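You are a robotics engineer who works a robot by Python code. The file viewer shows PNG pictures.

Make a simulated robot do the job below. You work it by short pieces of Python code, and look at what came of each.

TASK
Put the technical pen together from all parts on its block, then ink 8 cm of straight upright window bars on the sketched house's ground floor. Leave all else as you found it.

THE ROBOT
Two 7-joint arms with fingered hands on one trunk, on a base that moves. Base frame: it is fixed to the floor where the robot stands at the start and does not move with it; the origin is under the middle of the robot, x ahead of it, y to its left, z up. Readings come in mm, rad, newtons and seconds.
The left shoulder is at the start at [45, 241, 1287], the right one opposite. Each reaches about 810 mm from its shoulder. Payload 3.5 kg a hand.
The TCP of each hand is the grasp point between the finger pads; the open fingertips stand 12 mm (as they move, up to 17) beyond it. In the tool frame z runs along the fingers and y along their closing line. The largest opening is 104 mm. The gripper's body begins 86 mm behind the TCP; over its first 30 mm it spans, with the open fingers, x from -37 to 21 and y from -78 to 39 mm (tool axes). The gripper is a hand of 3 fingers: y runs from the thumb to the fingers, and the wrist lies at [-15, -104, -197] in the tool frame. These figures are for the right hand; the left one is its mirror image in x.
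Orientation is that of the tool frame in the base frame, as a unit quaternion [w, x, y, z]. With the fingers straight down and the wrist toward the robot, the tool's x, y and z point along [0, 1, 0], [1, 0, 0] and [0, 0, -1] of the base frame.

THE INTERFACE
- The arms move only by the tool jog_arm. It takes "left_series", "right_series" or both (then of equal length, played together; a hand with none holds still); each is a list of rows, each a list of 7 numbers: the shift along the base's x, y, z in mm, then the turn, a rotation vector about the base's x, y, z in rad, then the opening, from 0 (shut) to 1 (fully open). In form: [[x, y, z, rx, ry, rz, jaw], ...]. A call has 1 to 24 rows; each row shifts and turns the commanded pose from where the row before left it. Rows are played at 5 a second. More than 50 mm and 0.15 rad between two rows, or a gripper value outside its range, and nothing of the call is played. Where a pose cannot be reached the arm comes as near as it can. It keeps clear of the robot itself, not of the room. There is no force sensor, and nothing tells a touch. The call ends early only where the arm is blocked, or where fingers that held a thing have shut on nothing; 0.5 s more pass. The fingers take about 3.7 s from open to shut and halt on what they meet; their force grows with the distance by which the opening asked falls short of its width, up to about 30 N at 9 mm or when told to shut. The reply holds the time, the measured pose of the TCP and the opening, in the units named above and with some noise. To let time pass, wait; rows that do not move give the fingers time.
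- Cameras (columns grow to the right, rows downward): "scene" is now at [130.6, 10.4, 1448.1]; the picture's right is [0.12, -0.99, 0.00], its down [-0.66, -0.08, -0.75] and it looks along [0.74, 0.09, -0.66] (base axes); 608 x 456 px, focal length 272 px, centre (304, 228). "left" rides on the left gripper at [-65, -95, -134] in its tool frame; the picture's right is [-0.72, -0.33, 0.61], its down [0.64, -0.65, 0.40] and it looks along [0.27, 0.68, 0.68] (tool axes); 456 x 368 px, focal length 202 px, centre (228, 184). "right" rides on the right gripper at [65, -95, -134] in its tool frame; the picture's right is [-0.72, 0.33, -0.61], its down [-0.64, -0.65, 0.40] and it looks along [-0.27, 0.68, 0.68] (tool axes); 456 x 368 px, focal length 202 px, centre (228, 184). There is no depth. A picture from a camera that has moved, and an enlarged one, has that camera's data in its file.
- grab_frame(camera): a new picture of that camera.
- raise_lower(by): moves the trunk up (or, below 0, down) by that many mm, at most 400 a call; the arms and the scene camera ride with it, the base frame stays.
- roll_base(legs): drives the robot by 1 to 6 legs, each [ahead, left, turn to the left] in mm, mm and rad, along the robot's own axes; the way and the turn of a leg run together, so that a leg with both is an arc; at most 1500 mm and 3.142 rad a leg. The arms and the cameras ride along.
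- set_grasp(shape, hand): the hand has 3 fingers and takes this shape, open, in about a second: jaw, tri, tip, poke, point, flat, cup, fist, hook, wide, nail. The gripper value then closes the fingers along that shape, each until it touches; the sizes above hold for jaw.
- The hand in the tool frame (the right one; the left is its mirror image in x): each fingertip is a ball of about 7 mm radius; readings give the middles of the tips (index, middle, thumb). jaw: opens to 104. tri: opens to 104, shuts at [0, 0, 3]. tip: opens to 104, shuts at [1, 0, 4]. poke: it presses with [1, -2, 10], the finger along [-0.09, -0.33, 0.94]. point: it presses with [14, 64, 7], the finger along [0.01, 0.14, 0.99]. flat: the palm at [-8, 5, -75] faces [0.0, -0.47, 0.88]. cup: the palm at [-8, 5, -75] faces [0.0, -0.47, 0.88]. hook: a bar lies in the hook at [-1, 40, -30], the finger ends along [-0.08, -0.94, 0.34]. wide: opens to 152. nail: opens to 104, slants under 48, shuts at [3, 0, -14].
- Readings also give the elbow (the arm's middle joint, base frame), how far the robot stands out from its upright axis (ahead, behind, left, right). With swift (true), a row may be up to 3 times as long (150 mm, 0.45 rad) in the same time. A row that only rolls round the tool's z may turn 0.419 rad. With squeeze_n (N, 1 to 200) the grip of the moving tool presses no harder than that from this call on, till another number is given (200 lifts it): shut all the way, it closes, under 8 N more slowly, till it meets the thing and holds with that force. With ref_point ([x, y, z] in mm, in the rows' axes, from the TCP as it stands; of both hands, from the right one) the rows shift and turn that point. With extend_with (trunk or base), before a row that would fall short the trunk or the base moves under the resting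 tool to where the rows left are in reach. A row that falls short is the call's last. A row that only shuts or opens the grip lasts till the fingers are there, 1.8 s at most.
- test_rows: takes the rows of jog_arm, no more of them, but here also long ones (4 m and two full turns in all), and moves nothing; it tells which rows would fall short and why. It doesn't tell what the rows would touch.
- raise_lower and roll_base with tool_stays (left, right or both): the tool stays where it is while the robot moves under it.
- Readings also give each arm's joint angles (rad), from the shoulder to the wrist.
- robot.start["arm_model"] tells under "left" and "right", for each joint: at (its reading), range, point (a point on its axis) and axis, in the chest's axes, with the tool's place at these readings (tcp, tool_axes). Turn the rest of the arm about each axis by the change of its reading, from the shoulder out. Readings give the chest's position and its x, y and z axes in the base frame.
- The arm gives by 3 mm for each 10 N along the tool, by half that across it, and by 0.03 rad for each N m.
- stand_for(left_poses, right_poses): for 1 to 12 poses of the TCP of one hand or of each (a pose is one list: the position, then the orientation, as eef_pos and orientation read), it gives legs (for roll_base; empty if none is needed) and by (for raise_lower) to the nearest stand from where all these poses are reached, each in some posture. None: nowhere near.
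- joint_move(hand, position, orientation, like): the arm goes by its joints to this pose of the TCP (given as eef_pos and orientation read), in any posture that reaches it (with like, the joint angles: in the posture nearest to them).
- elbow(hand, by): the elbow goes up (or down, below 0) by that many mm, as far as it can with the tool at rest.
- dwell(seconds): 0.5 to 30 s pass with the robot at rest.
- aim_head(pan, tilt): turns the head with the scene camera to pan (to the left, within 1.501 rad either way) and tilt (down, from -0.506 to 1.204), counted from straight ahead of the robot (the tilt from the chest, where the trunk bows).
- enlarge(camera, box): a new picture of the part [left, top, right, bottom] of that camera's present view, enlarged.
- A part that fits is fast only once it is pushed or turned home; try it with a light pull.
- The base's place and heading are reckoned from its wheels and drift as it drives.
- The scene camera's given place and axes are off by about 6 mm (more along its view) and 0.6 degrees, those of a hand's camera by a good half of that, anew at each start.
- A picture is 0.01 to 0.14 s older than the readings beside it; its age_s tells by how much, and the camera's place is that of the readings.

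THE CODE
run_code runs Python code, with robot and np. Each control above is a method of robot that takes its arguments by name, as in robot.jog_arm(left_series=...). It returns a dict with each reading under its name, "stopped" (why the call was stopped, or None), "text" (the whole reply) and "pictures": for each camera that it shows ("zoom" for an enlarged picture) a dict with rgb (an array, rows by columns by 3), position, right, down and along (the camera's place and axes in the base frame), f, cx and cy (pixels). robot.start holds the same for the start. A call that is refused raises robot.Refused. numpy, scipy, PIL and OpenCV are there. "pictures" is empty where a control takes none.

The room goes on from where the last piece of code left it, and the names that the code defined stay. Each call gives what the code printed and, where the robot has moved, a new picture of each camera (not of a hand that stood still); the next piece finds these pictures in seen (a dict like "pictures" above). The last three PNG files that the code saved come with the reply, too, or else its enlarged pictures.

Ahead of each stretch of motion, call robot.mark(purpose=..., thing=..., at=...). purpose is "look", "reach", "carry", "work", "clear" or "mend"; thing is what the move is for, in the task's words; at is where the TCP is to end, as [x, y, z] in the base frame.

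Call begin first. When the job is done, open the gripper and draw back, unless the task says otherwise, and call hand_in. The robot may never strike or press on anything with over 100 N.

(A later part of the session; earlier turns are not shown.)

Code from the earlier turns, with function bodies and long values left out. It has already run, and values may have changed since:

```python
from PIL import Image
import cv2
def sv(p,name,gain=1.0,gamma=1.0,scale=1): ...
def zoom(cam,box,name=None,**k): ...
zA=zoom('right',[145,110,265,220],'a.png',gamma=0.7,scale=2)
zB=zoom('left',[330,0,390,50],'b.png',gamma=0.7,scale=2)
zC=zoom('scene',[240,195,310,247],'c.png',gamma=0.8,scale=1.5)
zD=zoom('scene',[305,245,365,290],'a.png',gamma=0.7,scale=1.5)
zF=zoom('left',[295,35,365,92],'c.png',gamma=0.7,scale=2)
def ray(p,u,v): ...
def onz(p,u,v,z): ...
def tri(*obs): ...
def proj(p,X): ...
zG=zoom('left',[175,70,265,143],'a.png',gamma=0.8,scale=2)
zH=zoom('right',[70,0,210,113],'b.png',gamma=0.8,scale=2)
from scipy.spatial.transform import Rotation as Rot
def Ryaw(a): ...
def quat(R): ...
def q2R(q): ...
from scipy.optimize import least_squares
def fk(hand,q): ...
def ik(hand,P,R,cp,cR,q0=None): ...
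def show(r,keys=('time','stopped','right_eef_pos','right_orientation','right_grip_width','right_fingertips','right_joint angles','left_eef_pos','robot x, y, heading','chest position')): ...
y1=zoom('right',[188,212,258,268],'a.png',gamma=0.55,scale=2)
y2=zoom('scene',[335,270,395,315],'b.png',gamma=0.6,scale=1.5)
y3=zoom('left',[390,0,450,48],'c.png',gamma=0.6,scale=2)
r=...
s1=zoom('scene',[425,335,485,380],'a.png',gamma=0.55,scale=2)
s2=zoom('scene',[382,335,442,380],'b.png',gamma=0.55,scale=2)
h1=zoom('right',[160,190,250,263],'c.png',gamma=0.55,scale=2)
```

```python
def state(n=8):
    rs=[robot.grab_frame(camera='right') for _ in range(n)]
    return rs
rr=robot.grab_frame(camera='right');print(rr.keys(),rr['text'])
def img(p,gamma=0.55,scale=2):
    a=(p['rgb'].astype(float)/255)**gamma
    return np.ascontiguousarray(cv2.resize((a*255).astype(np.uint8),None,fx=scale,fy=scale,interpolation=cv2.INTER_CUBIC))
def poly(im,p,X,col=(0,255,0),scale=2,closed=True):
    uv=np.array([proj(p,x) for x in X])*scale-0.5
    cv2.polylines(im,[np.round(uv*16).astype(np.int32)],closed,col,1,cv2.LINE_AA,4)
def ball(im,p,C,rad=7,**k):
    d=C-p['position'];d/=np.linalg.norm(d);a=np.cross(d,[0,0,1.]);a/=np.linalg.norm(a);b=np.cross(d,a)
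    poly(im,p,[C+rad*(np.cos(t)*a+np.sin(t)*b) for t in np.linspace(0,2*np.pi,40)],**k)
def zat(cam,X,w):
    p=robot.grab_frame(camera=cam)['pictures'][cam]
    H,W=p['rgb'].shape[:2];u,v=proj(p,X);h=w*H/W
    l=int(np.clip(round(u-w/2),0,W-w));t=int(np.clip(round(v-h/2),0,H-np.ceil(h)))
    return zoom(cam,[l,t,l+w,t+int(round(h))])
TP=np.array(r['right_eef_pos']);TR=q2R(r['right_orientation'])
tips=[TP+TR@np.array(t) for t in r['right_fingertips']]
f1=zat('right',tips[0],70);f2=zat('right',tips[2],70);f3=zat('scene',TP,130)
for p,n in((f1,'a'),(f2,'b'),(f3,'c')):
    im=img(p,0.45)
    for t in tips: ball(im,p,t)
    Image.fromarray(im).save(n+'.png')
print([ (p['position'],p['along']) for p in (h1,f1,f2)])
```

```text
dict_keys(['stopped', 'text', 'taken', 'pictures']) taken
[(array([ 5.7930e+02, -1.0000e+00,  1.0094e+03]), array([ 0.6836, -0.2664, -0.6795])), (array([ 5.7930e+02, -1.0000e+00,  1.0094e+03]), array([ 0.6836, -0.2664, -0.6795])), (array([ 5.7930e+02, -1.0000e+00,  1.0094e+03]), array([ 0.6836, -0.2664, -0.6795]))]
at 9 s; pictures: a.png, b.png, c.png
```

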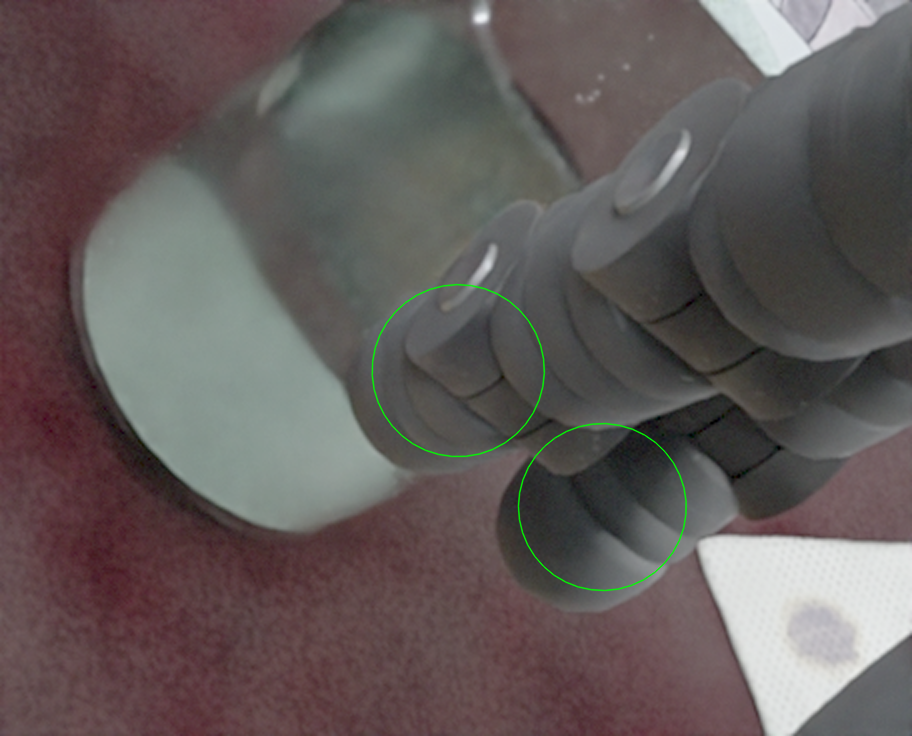

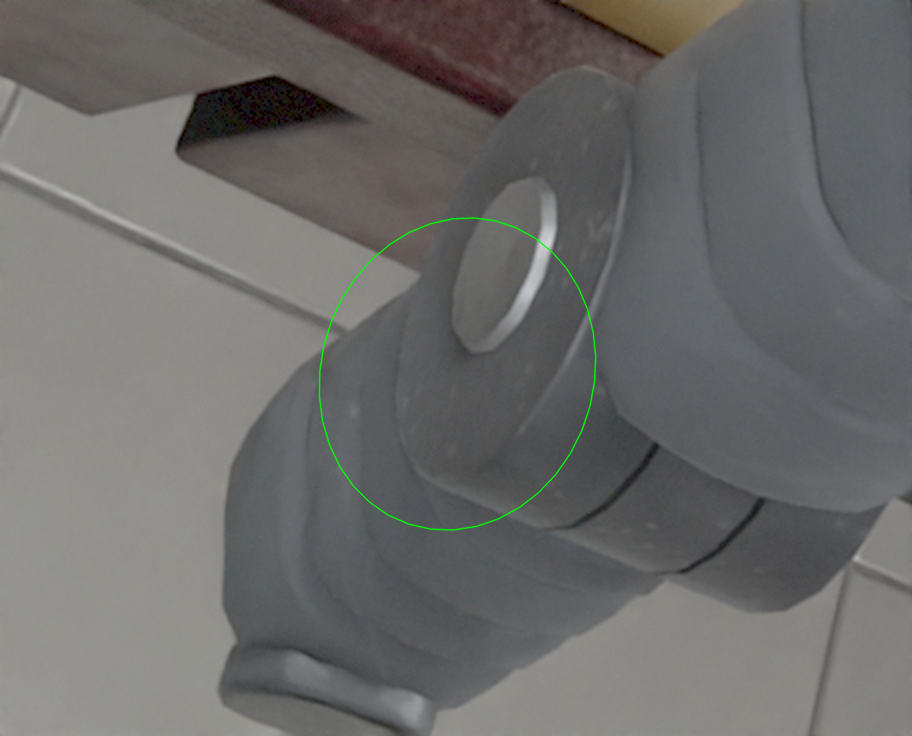

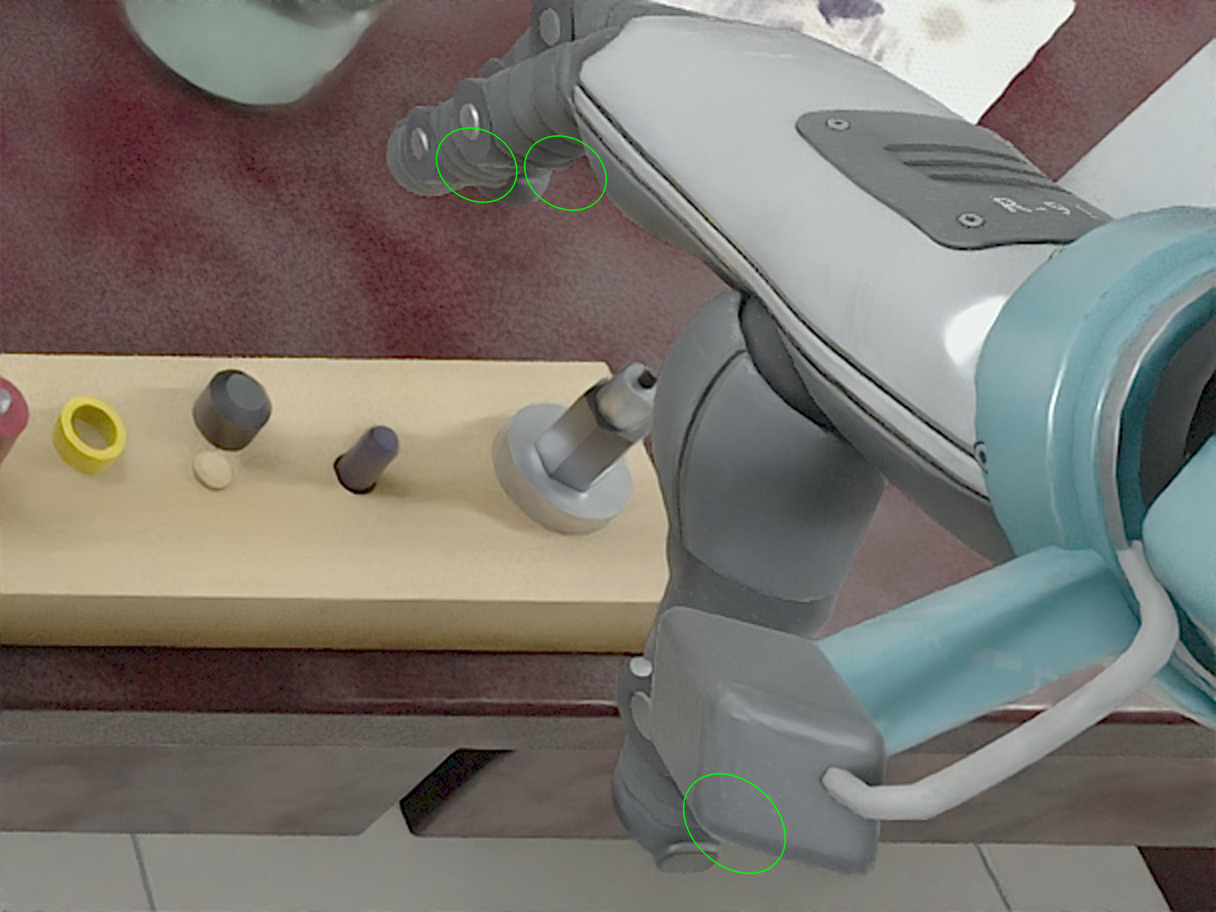

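```python
h2=zoom('right',[82,155,172,228],'a.png',gamma=0.55,scale=2)
h3=zoom('right',[0,0,185,149],'b.png',gamma=0.7,scale=2.5)
s3=zoom('scene',[272,250,382,332],'c.png',gamma=0.7,scale=2)
```

```text
at 9 s; pictures: a.png, b.png, c.png
```

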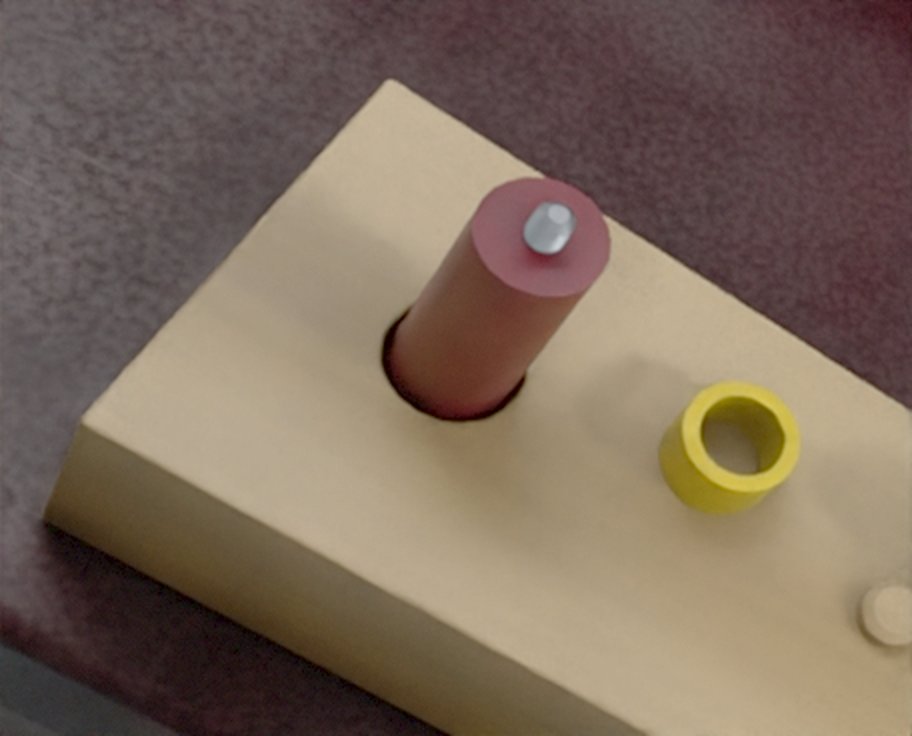

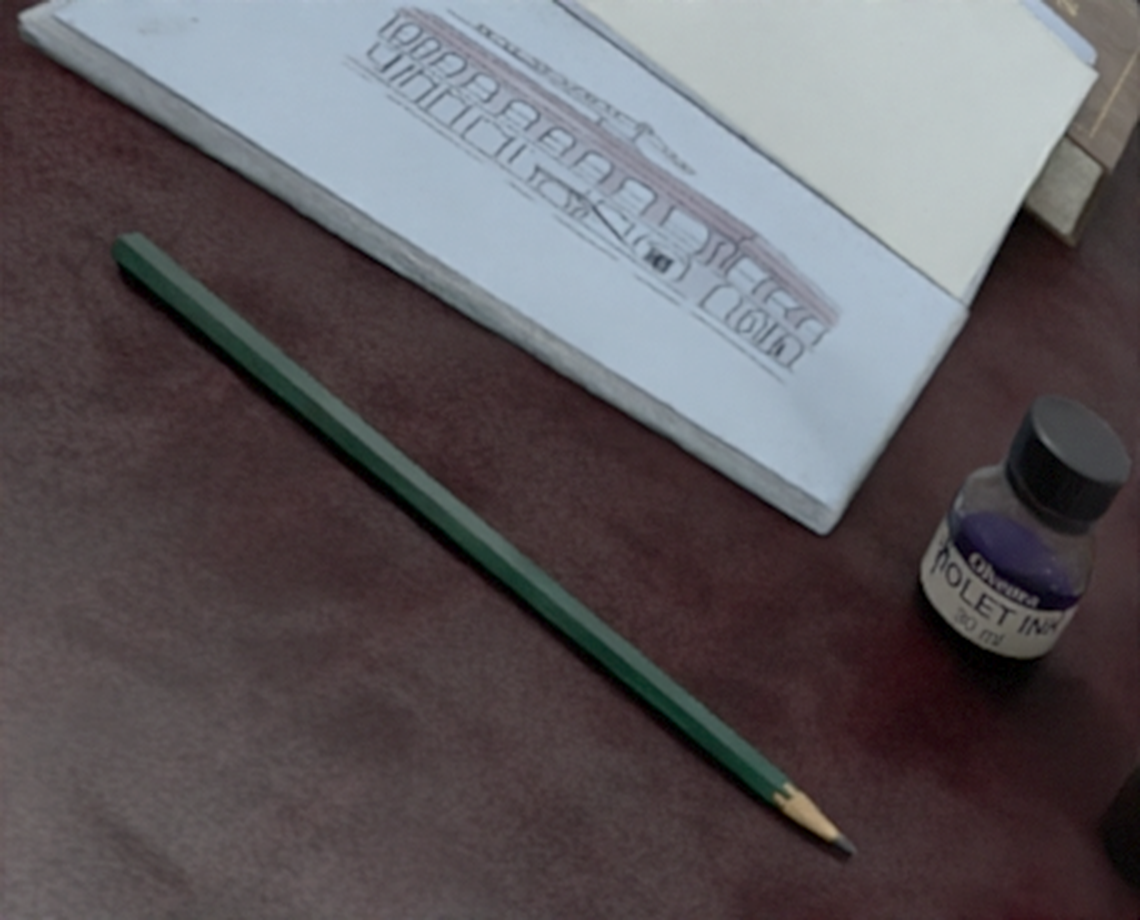

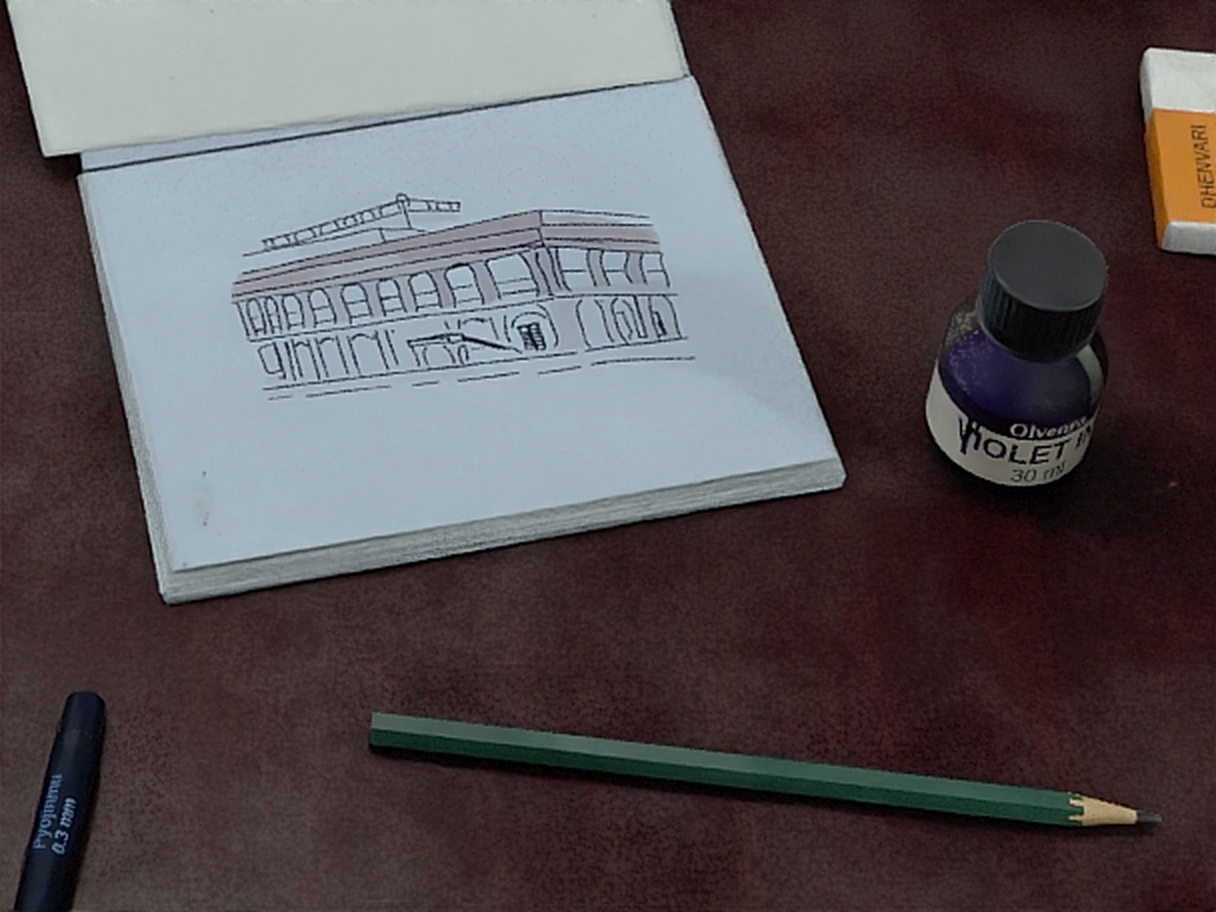

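```python
l3=zoom('left',[260,0,400,113],'a.png',gamma=0.7,scale=2.5)
s4=zoom('scene',[286,258,340,298],'b.png',gamma=0.9,scale=2)
```

```text
at 9 s; pictures: a.png, b.png
```

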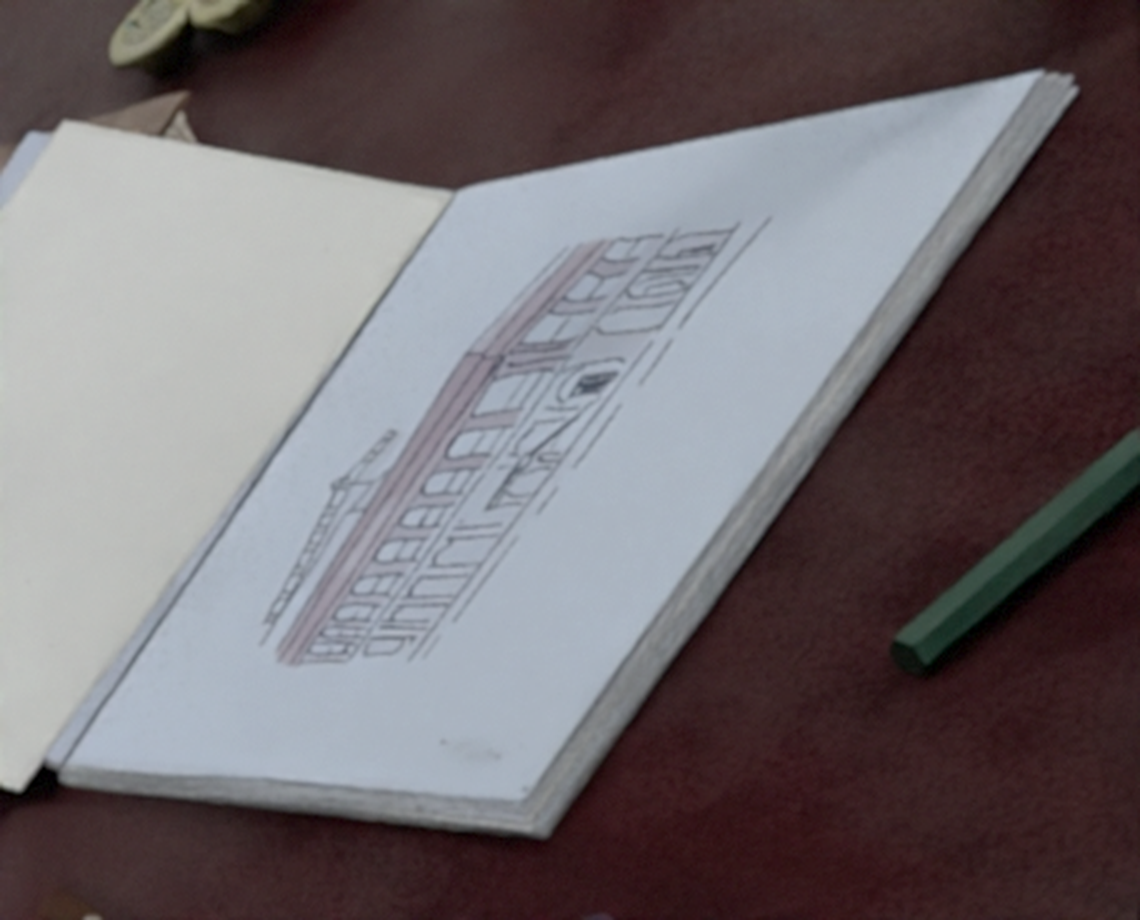

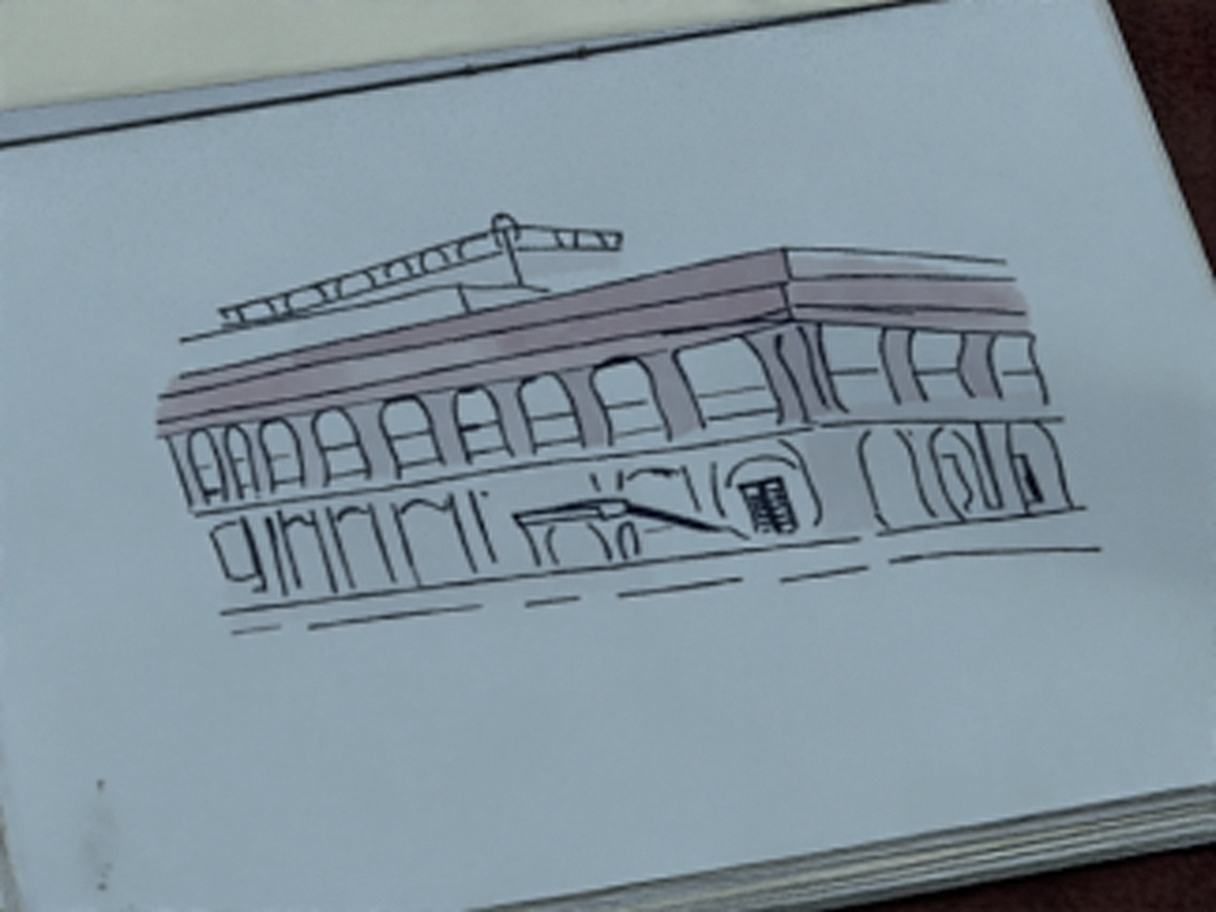

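```python
OBS=[]  # (pic,cam,posekey,stand,name,u,v,sig)
def add(p,cam,key,stand,sc,sig=2.0,**pts):
    for n,(u,v) in pts.items(): OBS.append((p,cam,key,stand,n,u/sc,v/sc,sig/sc))
add(zA,'right','r0',0,2,bl=(235,85),fl=(130,217),flb=(82,288),fr=(756,667),cap=(541,325),cart=(622,409),ring=(409,263),disc=(478,359),red=(345,131))
add(zF,'left','l0',0,2,bl=(105,527),fl=(317,587),flb=(366,712),ring=(408,249),disc=(569,147),red=(251,283))
add(zB,'left','l0',0,2,sig=3,fr=(893,78),cart=(298,384),disc=(145,685))
add(zD,'scene','s0',0,1.5,bl=(148,246),fl=(155,435),flb=(149,520),ring=(406,291),disc=(531,338),red=(273,239))
add(zC,'scene','s0',0,1.5,pfl=(172,577),pfr=(725,504),roof=(512,335),gend=(624,437),door=(489,422))
add(zH,'right','r0',0,2,sig=3,pen=(703,713),door=(514,224))
add(zG,'left','l0',0,2,sig=3,door=(590,353),pfl=(493,640),pfr=(799,199))
add(y1,'right','r1',1,2,cart=(192,186),hx1=(452,364),hx2=(434,430),hx3=(472,487),ht2=(594,377),ht1=(611,312))
add(y2,'scene','s1',1,1.5,fr=(614,526),cap=(104,305),disc=(70,393),hx2=(446,394),hx3=(479,407))
add(y3,'left','l1',1,2,sig=3,cart=(121,499),hx1=(385,279),hx2=(452,279),ht1=(388,51),ht2=(457,51))
add(s1,'scene','s2',2,2,br=(967,263),cap=(183,328),cart=(488,428),disc=(113,494),hx1=(817,438),hx2=(847,507),hx3=(921,542),ht1=(923,332),ht2=(953,400))
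add(s2,'scene','s2',2,2,bl=(138,240),fl=(257,763),flb=(189,872),ring=(725,404),red=(515,356))
add(s3,'scene','s2',2,2,pfl=(174,571),pfr=(834,457),roof=(541,210),gend=(696,358),pen=(1161,818),door=(532,336),dot=(204,473))
add(h1,'right','r2',2,2,cap=(236,177),cart=(394,356),disc=(106,261),hx1=(601,495),hx2=(587,546),hx3=(616,589),ht1=(723,453),ht2=(711,503))
add(h2,'right','r2',2,2,bl=(390,79),fl=(83,420),flb=(44,519),ring=(741,436),red=(541,236))
add(h3,'right','r2',2,2.5,sig=3,pen=(855,853),door=(659,260),pfr=(836,510),gend=(783,381))
add(l3,'left','l2',2,2.5,sig=2.5,pfl=(521,802),pfr=(1044,70),roof=(466,353),gend=(771,218),door=(597,384),dot=(443,742))
TOOLOBS=[] # (pic,cam,X nominal base point, u,v,sig)
TOOLOBS+= [(f1,'right',tips[1],580/2,527/2,4),(f1,'right',tips[0],437/2,391/2,5),(f3,'scene',tips[0],427/2,159/2,2.5)]
CAMS=['scene','right','left']
CAL={c:np.zeros(6) for c in CAMS}
def corr(p,c6,extra=None):
    A=np.array([p['right'],p['down'],p['along']]).T
    U,_,Vt=np.linalg.svd(A);A=U@Vt
    c=c6 if extra is None else c6+extra
    B=A@Rot.from_rotvec(c[3:]).as_matrix()
    q=dict(p);q['position']=p['position']+A@c[:3];q['right'],q['down'],q['along']=B.T
    return q
def BA(verbose=True):
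    global PT,EX
    names=sorted({o[4] for o in OBS});keys=sorted({o[2] for o in OBS})
    X0=[]
    for n in names:
        ob=[(o[0],o[5],o[6]) for o in OBS if o[4]==n]
        X0.append(onz(*ob[-1],795))
    X0=np.array(X0)
    nk=len(keys)
    sc=np.r_[[6,6,10,.01,.01,.01],[3,3,5,.006,.006,.006]*2,[5,5,.005]*2,[.3,.3,.3,.001,.001,.001]*nk]
    def un(x):
        y=x[:len(sc)]*sc
        return {c:y[6*i:6*i+6] for i,c in enumerate(CAMS)},[y[18:21],y[21:24],np.zeros(3)],{k:y[24+6*i:30+6*i] for i,k in enumerate(keys)},dict(zip(names,x[len(sc):].reshape(-1,3)))
    def f(x):
        cal,st,ex,pt=un(x);res=[];cache={}
        for p,cam,key,s,n,u,v,sig in OBS:
            if id(p) not in cache: cache[id(p)]=corr(p,cal[cam],ex[key])
            X=pt[n];d=st[s];X=X+np.array([d[0]-d[2]*X[1],d[1]+d[2]*(X[0]-100),0])
            res.append((proj(cache[id(p)],X)-[u,v])/sig)
        for p,cam,X,u,v,sig in TOOLOBS:
            res.append((proj(corr(p,cal[cam]),X)-[u,v])/sig)
        return np.r_[np.concatenate(res),x[:len(sc)],(x[len(sc):]-X0.ravel())/300]
    s=least_squares(f,np.r_[np.zeros(len(sc)),X0.ravel()],loss='soft_l1',f_scale=2,max_nfev=25)
    cal,st,EX,PT=un(s.x);CAL.update(cal)
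    sd=np.sqrt(np.diag(np.linalg.inv(s.jac.T@s.jac)))
    if verbose:
        for i,c in enumerate(CAMS): print(c,cal[c].round(4),(sd[6*i:6*i+6]*sc[6*i:6*i+6]).round(4))
        print(st)
        for i,n in enumerate(names): print(n,PT[n].round(1),sd[len(sc)+3*i:len(sc)+3*i+3].round(1))
        rs=s.fun[:2*len(OBS)].reshape(-1,2);print('rms',rs.std())
        for o,e in zip(OBS,rs):
            if np.abs(e).max()>2: print('out',o[2],o[4],e.round(1))
        print('tool',s.fun[2*len(OBS):2*len(OBS)+2*len(TOOLOBS)].round(1))
np.set_printoptions(suppress=True,linewidth=150)
BA()
```

```text
scene [  6.5903   8.5859 -39.1791   0.0063  -0.0292  -0.0434] [4.2352 3.5416 5.6133 0.0041 0.0067 0.0051]
right [ 17.6121  11.412  -11.6661   0.0595  -0.0685  -0.006 ] [2.4772 1.7654 5.2723 0.0073 0.0105 0.004 ]
left [  8.3707   2.2748 -29.6356  -0.0284  -0.0494  -0.0042] [3.2613 2.5366 6.1023 0.0062 0.0071 0.0045]
[array([-0.33206189,  9.08609017, -0.00796865]), array([-3.67117045, -3.21635244,  0.0015617 ]), array([0., 0., 0.])]
bl [703.1  48.7 796.4] [4.2 1.6 4.4]
br [ 731.7 -126.4  797.7] [134.4 128.4 235.5]
cap [707.6 -42.4 802. ] [4.1 1.7 4.3]
cart [702.2 -70.9 803.3] [4.  1.8 4.4]
disc [692.9 -36.1 793.6] [4.  1.7 4.3]
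door [854.5 214.6 790.5] [5.7 2.2 5.2]
dot [801.2 283.  794.9] [6.3 2.  6. ]
fl [652.5  39.6 794.6] [4.1 1.5 4.4]
flb [651.1  40.5 769.2] [4.1 1.6 4.5]
fr [ 680.9 -138.1  791.1] [4.4 2.5 4.7]
gend [856.2 176.1 789.4] [5.4 2.3 5. ]
ht1 [ 723.9 -118.9  800.7] [4.8 3.  5.9]
ht2 [ 716.9 -120.3  800.2] [4.7 2.8 5.7]
hx1 [ 712.4 -108.5  792.2] [4.1 2.1 4.5]
hx2 [ 705.4 -109.9  791.9] [4.1 2.1 4.6]
hx3 [ 701.4 -115.2  794.9] [4.2 2.2 4.9]
pen [754.1  64.6 792.1] [6.7 2.8 8.5]
pfl [775.9 284.7 792.7] [6.  2.  5.9]
pfr [835.2 142.1 786.8] [5.  2.2 4.7]
red [692.   18.  814.6] [5.5 1.6 6.3]
ring [694.2  -8.7 800.8] [4.  1.6 4.3]
roof [888.9 217.7 794.3] [6.2 2.4 5.5]
rms 4.431714924543271
out r0 flb [ 0.1 -3.5]
out r0 cart [-1.2  2.8]
out r0 red [-1.1  8.7]
out l0 flb [ 2.3 -5.6]
out l0 red [-0.9 18.4]
out l0 fr [-0.4 -2.8]
out l0 cart [-0.2  8.1]
out s0 fl [2.3 0. ]
out s0 ring [3.1 4.3]
out s0 disc [2.9 3.2]
out s0 red [9.  3.4]
out s0 pfl [ 0.4 -7.2]
out s0 pfr [-3.3 -0.3]
out s0 roof [-3.3 -0.4]
out s0 gend [-2.9 -1.3]
out r0 pen [ 6.1 -7. ]
out l0 pfl [ 0.4 -2.2]
out r1 ht1 [0.2 3.2]
out s1 fr [4.2 1.1]
out s1 cap [12.2 -0.5]
out s1 disc [ 8.3 -2.7]
out s1 hx2 [12.5  0.5]
out s1 hx3 [11.3  0.2]
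out l1 cart [ 2.2 -1.2]
out l1 ht1 [-1.5 19.7]
out l1 ht2 [-0.8 19. ]
out s2 hx2 [-1.   2.1]
out s2 hx3 [1.  3.1]
out s2 ht1 [  0.6 -10.8]
out s2 ht2 [ 1.3 -8.9]
out s2 flb [0.  2.9]
out s2 red [-10.8 -20.1]
out s2 pfr [0.7 3.2]
out s2 roof [0.4 4.3]
out s2 gend [0.7 2. ]
out s2 pen [16.1  5. ]
out s2 door [1.6 2.6]
out r2 cap [0.9 2.5]
out r2 disc [-0.3 -2.1]
out r2 ht1 [0.2 2.9]
out r2 bl [-0.6  2.2]
out r2 flb [ 0.  -2.2]
out r2 red [17.   2.8]
out r2 pen [-1. -3.]
out r2 door [-3.6  1.5]
out r2 pfr [-5.  -1.1]
out r2 gend [-2.7  0.4]
out l2 pfl [1.8 5.4]
out l2 roof [-0.3 -2.7]
out l2 gend [-0.2 -2.7]
tool [-1.3  0.5 -1.   0.7 -4.9 -2.1]
at 9 s; pictures: none, as the robot has not moved
```

```python
def gn(f,x,it=6,eps=1e-4,hub=2.5):
    for k in range(it):
        r0=f(x);J=np.empty((len(r0),len(x)))
        for i in range(len(x)):
            d=x.copy();d[i]+=eps;J[:,i]=(f(d)-r0)/eps
        w=np.ones(len(r0)) if k<2 else np.sqrt(np.minimum(1,hub/np.maximum(np.abs(r0),1e-9)))
        x=x-np.linalg.lstsq(J*w[:,None],r0*w,rcond=None)[0]
    class S: pass
    s=S();s.x=x;s.fun=f(x);s.jac=J;return s
def BA(verbose=True):
    global PT,EX
    names=sorted({o[4] for o in OBS});keys=sorted({o[2] for o in OBS})
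    X0=[]
    for n in names:
        ob=[(o[0],o[5],o[6]) for o in OBS if o[4]==n]
        X0.append(onz(*ob[-1],795))
    X0=np.array(X0)
    nk=len(keys)
    sc=np.r_[[6,6,10,.01,.01,.01],[3,3,5,.006,.006,.006]*2,[5,5,.005]*2,[.3,.3,.3,.001,.001,.001]*nk]
    def un(x):
        y=x[:len(sc)]*sc
        return {c:y[6*i:6*i+6] for i,c in enumerate(CAMS)},[y[18:21],y[21:24],np.zeros(3)],{k:y[24+6*i:30+6*i] for i,k in enumerate(keys)},dict(zip(names,x[len(sc):].reshape(-1,3)))
    cache={}
    def f(x):
        cal,st,ex,pt=un(x);res=[]
        for p,cam,key,s,n,u,v,sig in OBS:
            ck=(id(p),(cal[cam]+ex[key]).tobytes())
            if ck not in cache: cache[ck]=corr(p,cal[cam],ex[key])
            X=pt[n];d=st[s];X=X+np.array([d[0]-d[2]*X[1],d[1]+d[2]*(X[0]-100),0])
            res.append((proj(cache[ck],X)-[u,v])/sig)
        for p,cam,X,u,v,sig in TOOLOBS:
            res.append((proj(corr(p,cal[cam]),X)-[u,v])/sig)
        return np.r_[np.concatenate(res),x[:len(sc)],(x[len(sc):]-X0.ravel())/300]
    s=gn(f,np.r_[np.zeros(len(sc)),X0.ravel()])
    cal,st,EX,PT=un(s.x);CAL.update(cal)
    sd=np.sqrt(np.diag(np.linalg.inv(s.jac.T@s.jac)))
    if verbose:
        for i,c in enumerate(CAMS): print(c,cal[c].round(4),(sd[6*i:6*i+6]*sc[6*i:6*i+6]).round(4))
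        print(st)
        for i,n in enumerate(names): print(n,PT[n].round(1),sd[len(sc)+3*i:len(sc)+3*i+3].round(1))
        rs=s.fun[:2*len(OBS)].reshape(-1,2);print('rms',rs.std())
        for o,e in zip(OBS,rs):
            if np.abs(e).max()>2: print('out',o[2],o[4],e.round(1))
        print('tool',s.fun[2*len(OBS):2*len(OBS)+2*len(TOOLOBS)].round(1))
BA()
```

```text
scene [-5.9819 -2.5384 -9.5271 -0.005   0.0127 -0.0119] [2.2365 2.1697 2.3593 0.0027 0.0028 0.0033]
right [ 1.5613 -1.3133  4.0234  0.0024  0.002   0.0028] [0.8856 0.7799 2.5092 0.0031 0.0037 0.0027]
left [ 0.7143 -0.2963  3.5551  0.0018 -0.0047  0.0016] [1.8028 1.8451 2.4154 0.0032 0.003  0.0033]
[array([-1.7778777 , -2.67784312, -0.00245065]), array([-2.41130919, -0.94035848, -0.0032266 ]), array([0., 0., 0.])]
bl [718.6  40.8 784.4] [1.9 1.1 2.1]
br [ 731.  -128.8  799.1] [124.9 138.4 235. ]
cap [713.6 -46.4 799.5] [1.9 1.1 2.1]
cart [705.  -72.8 803.9] [1.8 1.2 2. ]
disc [701.6 -41.1 787.2] [1.8 1.1 2. ]
door [892.1 198.7 761.2] [2.4 1.2 2.3]
dot [842.9 272.  761. ] [2.7 1.2 2.7]
fl [667.6  34.9 784.1] [1.8 1.1 2.1]
flb [667.7  34.9 755.6] [1.8 1.1 2.1]
fr [ 687.4 -142.7  785.5] [1.9 1.4 2.1]
gend [891.4 158.9 760.9] [2.3 1.2 2.2]
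ht1 [ 712.7 -110.3  819.2] [1.9 1.3 2.1]
ht2 [ 706.7 -111.6  818.2] [1.9 1.3 2.1]
hx1 [ 712.4 -109.6  795.3] [1.9 1.3 2.2]
hx2 [ 706.1 -111.   794.3] [1.9 1.3 2.1]
hx3 [ 703.3 -117.   794.8] [1.9 1.3 2.2]
pen [784.   55.4 759.2] [2.2 1.1 2.4]
pfl [816.  274.6 760.9] [2.5 1.1 2.6]
pfr [866.7 124.8 761.1] [2.2 1.2 2.1]
red [695.6  14.3 816.5] [1.8 1.  2. ]
ring [704.8 -14.3 792.9] [1.8 1.1 2. ]
roof [932.8 199.5 760.8] [2.6 1.2 2.4]
rms 0.4617182135345684
tool [ 0.4  0.4 -0.1  0.1 -0.7 -0.5]
at 9 s; pictures: none, as the robot has not moved
```

```python
CMD={'P':np.array([674.1,-67.3,875.4]),'R':Ryaw(0),'j':1.0}
LAST={}
def rows_to(P=None,R=None,j=None,n=None,step=25,rstep=0.12,ease=True,st=None):
    st=CMD if st is None else st
    P=st['P'].copy() if P is None else np.array(P,float);R=st['R'] if R is None else R;j=st['j'] if j is None else j
    d=P-st['P'];rv=Rot.from_matrix(R@st['R'].T).as_rotvec()
    if n is None: n=int(max(1,np.ceil(np.linalg.norm(d)/step),np.ceil(np.linalg.norm(rv)/rstep)))
    w=np.ones(n)
    if ease and n>=4: w[0]=w[-1]=0.6
    w/=w.sum();c=np.cumsum(w)
    rows=[[*map(float,d*w[i]),*map(float,rv*w[i]),float(np.clip(st['j']+(j-st['j'])*c[i],0,1))] for i in range(n)]
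    st.update(P=P,R=R,j=j);return rows
def play(rows,**k):
    r=robot.jog_arm(right_series=rows,**k);LAST.update(r)
    e=Rot.from_matrix(q2R(r['right_orientation'])@CMD['R'].T).as_rotvec()
    print('t',r['time'],'stop',r['stopped'],'pos',r['right_eef_pos'],'err',(r['right_eef_pos']-CMD['P']).round(1),e.round(3),'w',r['right_grip_width'],r['right_fingertips'],'chest',r['chest position'])
    return r
robot.mark(purpose='reach',thing='ink cartridge of the technical pen',at=[705,-73,801])
r=robot.set_grasp(shape='tip',hand='right');print(r['right_fingertips'],r['right_eef_pos'])
r=play(rows_to([705.5,-73.5,828],Ryaw(0.8),0.24,n=13))
print(r['text'])
def zat(cam,X,w):
    p=corr(robot.grab_frame(camera=cam)['pictures'][cam],CAL[cam])
    H,W=p['rgb'].shape[:2];u,v=proj(p,X);h=w*H/W
    l=int(np.clip(round(u-w/2),0,W-w));t=int(np.clip(round(v-h/2),0,H-np.ceil(h)))
    return zoom(cam,[l,t,l+w,t+int(round(h))])
def tipsW(r): return [np.array(r['right_eef_pos'])+q2R(r['right_orientation'])@np.array(t) for t in r['right_fingertips']]
r3=r
h4=zat('right',[707,-92,808],100);h5=zat('right',[700,-5,795],130);s5=zat('scene',[707,-90,815],64)
for p,c,n in((h4,'right','a'),(h5,'right','b'),(s5,'scene','c')):
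    im=img(p,0.5)
    for t in tipsW(r): ball(im,corr(p,CAL[c]),t)
    Image.fromarray(im).save(n+'.png')
```

```text
[[0.6, 58.5, 2.5], [-8.9, -3.0, -44.8], [-0.7, -59.0, 1.7]] [674.2, -67.8, 875.5]
t 13.2 stop None pos [706.7, -74.3, 829.9] err [ 1.2 -0.8  1.9] [ 0.001 -0.007 -0.002] w 25.9 [[0.4, 19.6, 3.7], [-8.9, -3.7, -47.0], [0.3, -19.7, 3.5]] chest [329.1, 183.4, 1188.9]
time: 13.2
left_eef_pos: [664.6, 442.4, 867.4]
left_orientation: [0.0, 0.706, 0.708, 0.001]
left_grip_width: 103.5
left_shape: jaw
left_fingertips: [[-5.8, 58.5, 3.0], [11.6, 58.8, 4.2], [-0.7, -58.8, 2.2]]
left_joint angles: [0.047, 0.604, -0.131, 2.47, 0.333, -1.595, 0.538]
left_elbow: [350.1, 594.0, 935.3]
right_eef_pos: [706.7, -74.3, 829.9]
right_orientation: [0.003, 0.377, 0.926, 0.002]
right_grip_width: 25.9
right_shape: tip
right_fingertips: [[0.4, 19.6, 3.7], [-8.9, -3.7, -47.0], [0.3, -19.7, 3.5]]
right_joint angles: [0.365, 1.061, -0.518, 2.053, 1.11, -0.942, -0.162]
right_elbow: [407.9, -310.4, 1036.6]
right joints allow a turn about the tool's z of: [2.094, -3.316]
trunk travel left (down, up): [-283.0, 471.0]
robot x, y, heading: [277.0, 181.4, 0.002]
stands out: [472.0, 240.0, 480.0, 574.0]
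chest position: [329.1, 183.4, 1188.9]
chest axes: [[0.99, 0.0021, -0.1414], [-0.0021, 1.0, 0.0], [0.1414, 0.0002, 0.99]]
head pan, tilt: [0.117, 0.724]
at 13 s; pictures: scene, right, a.png, b.png, c.png
```

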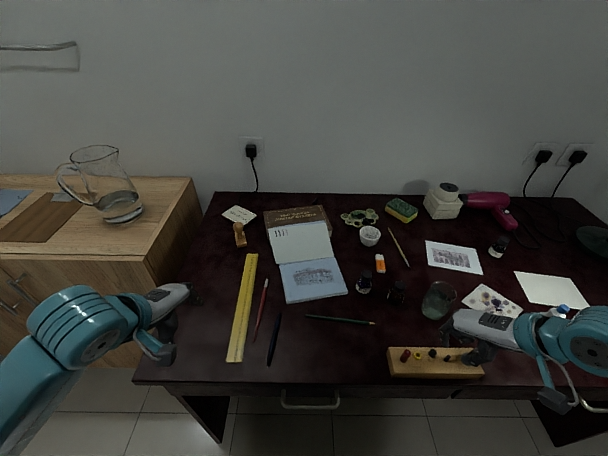

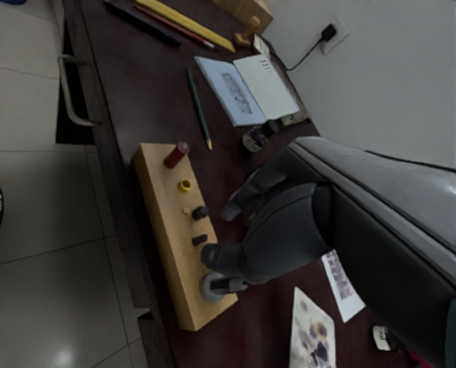

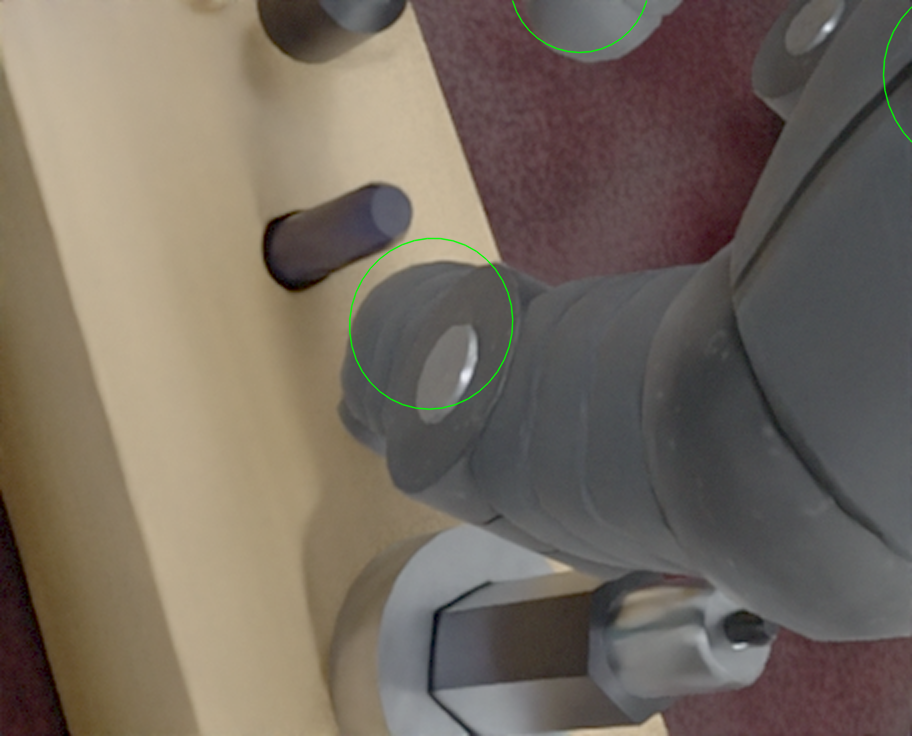

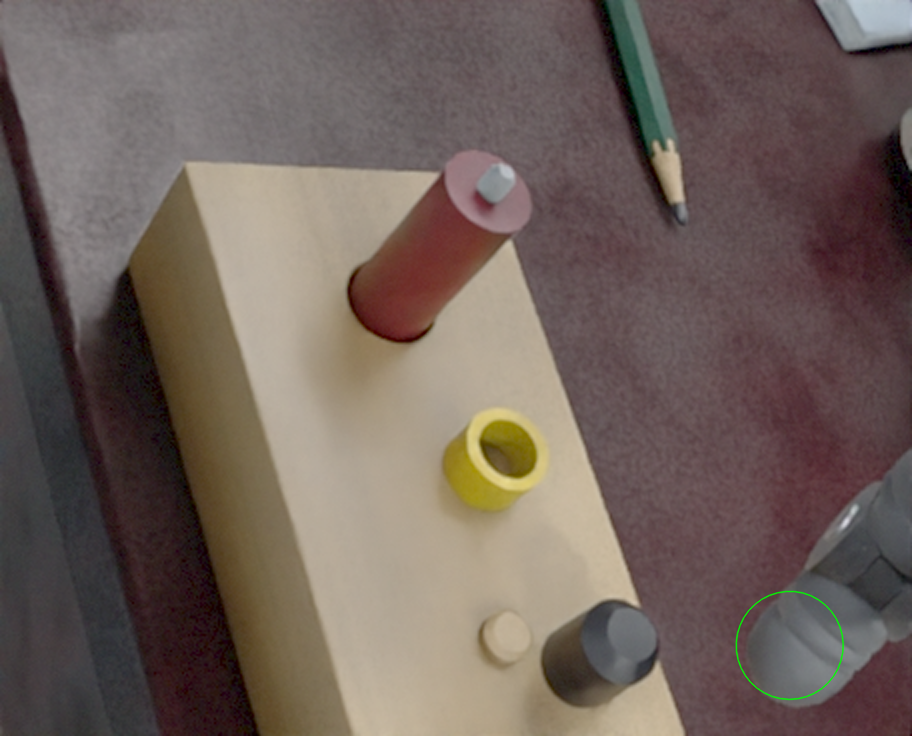

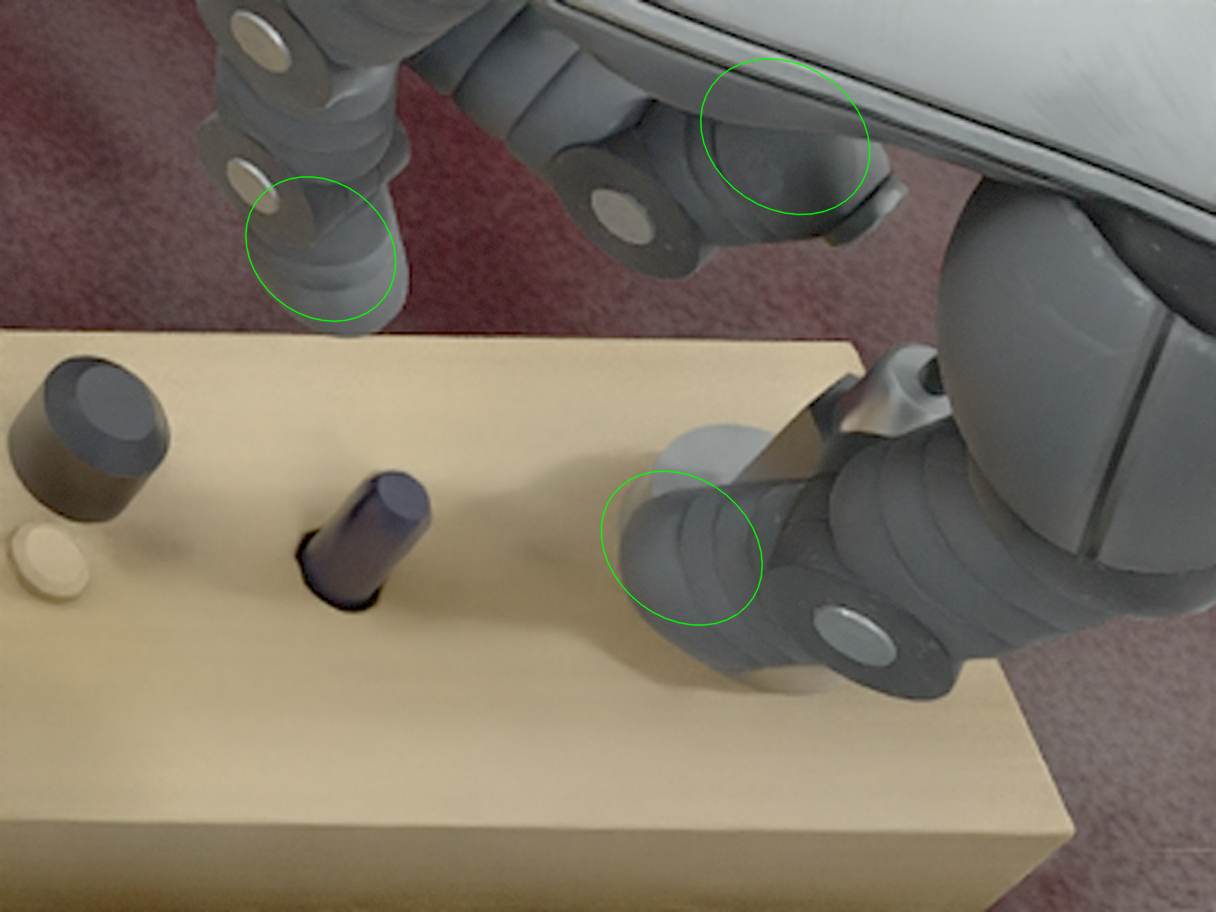

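```python
def settle(s=0.5):
    r=robot.dwell(seconds=s);LAST.update(r)
    e=Rot.from_matrix(q2R(r['right_orientation'])@CMD['R'].T).as_rotvec()
    print('settled',r['right_eef_pos'],'err',(r['right_eef_pos']-CMD['P']).round(1),e.round(3),'w',r['right_grip_width'],r['right_fingertips'])
    return r
r3=settle()
h4=zat('right',[707,-108,808],130);h5=zat('right',[700,-12,797],130);s5=zat('scene',[707,-90,815],64)
for p,c,n in((h4,'right','a'),(h5,'right','b'),(s5,'scene','c')):
    im=img(p,0.5,2.5 if c=='right' else 2)
    Image.fromarray(im).save(n+'.png')
h6=zat('right',[870,190,761],110)
print([proj(corr(s5,CAL['scene']),t)*2 for t in tipsW(r3)])
```

```text
settled [706.7, -73.8, 829.8] err [ 1.2 -0.3  1.8] [ 0.001 -0.007 -0.002] w 23.9 [[0.4, 19.6, 3.7], [-8.9, -3.7, -47.0], [0.3, -19.7, 3.5]]
[array([316.23099875, 248.93516969]), array([780.13329434, 136.70007047]), array([676.91225161, 548.01967643])]
at 14 s; pictures: scene, a.png, b.png, c.png
```

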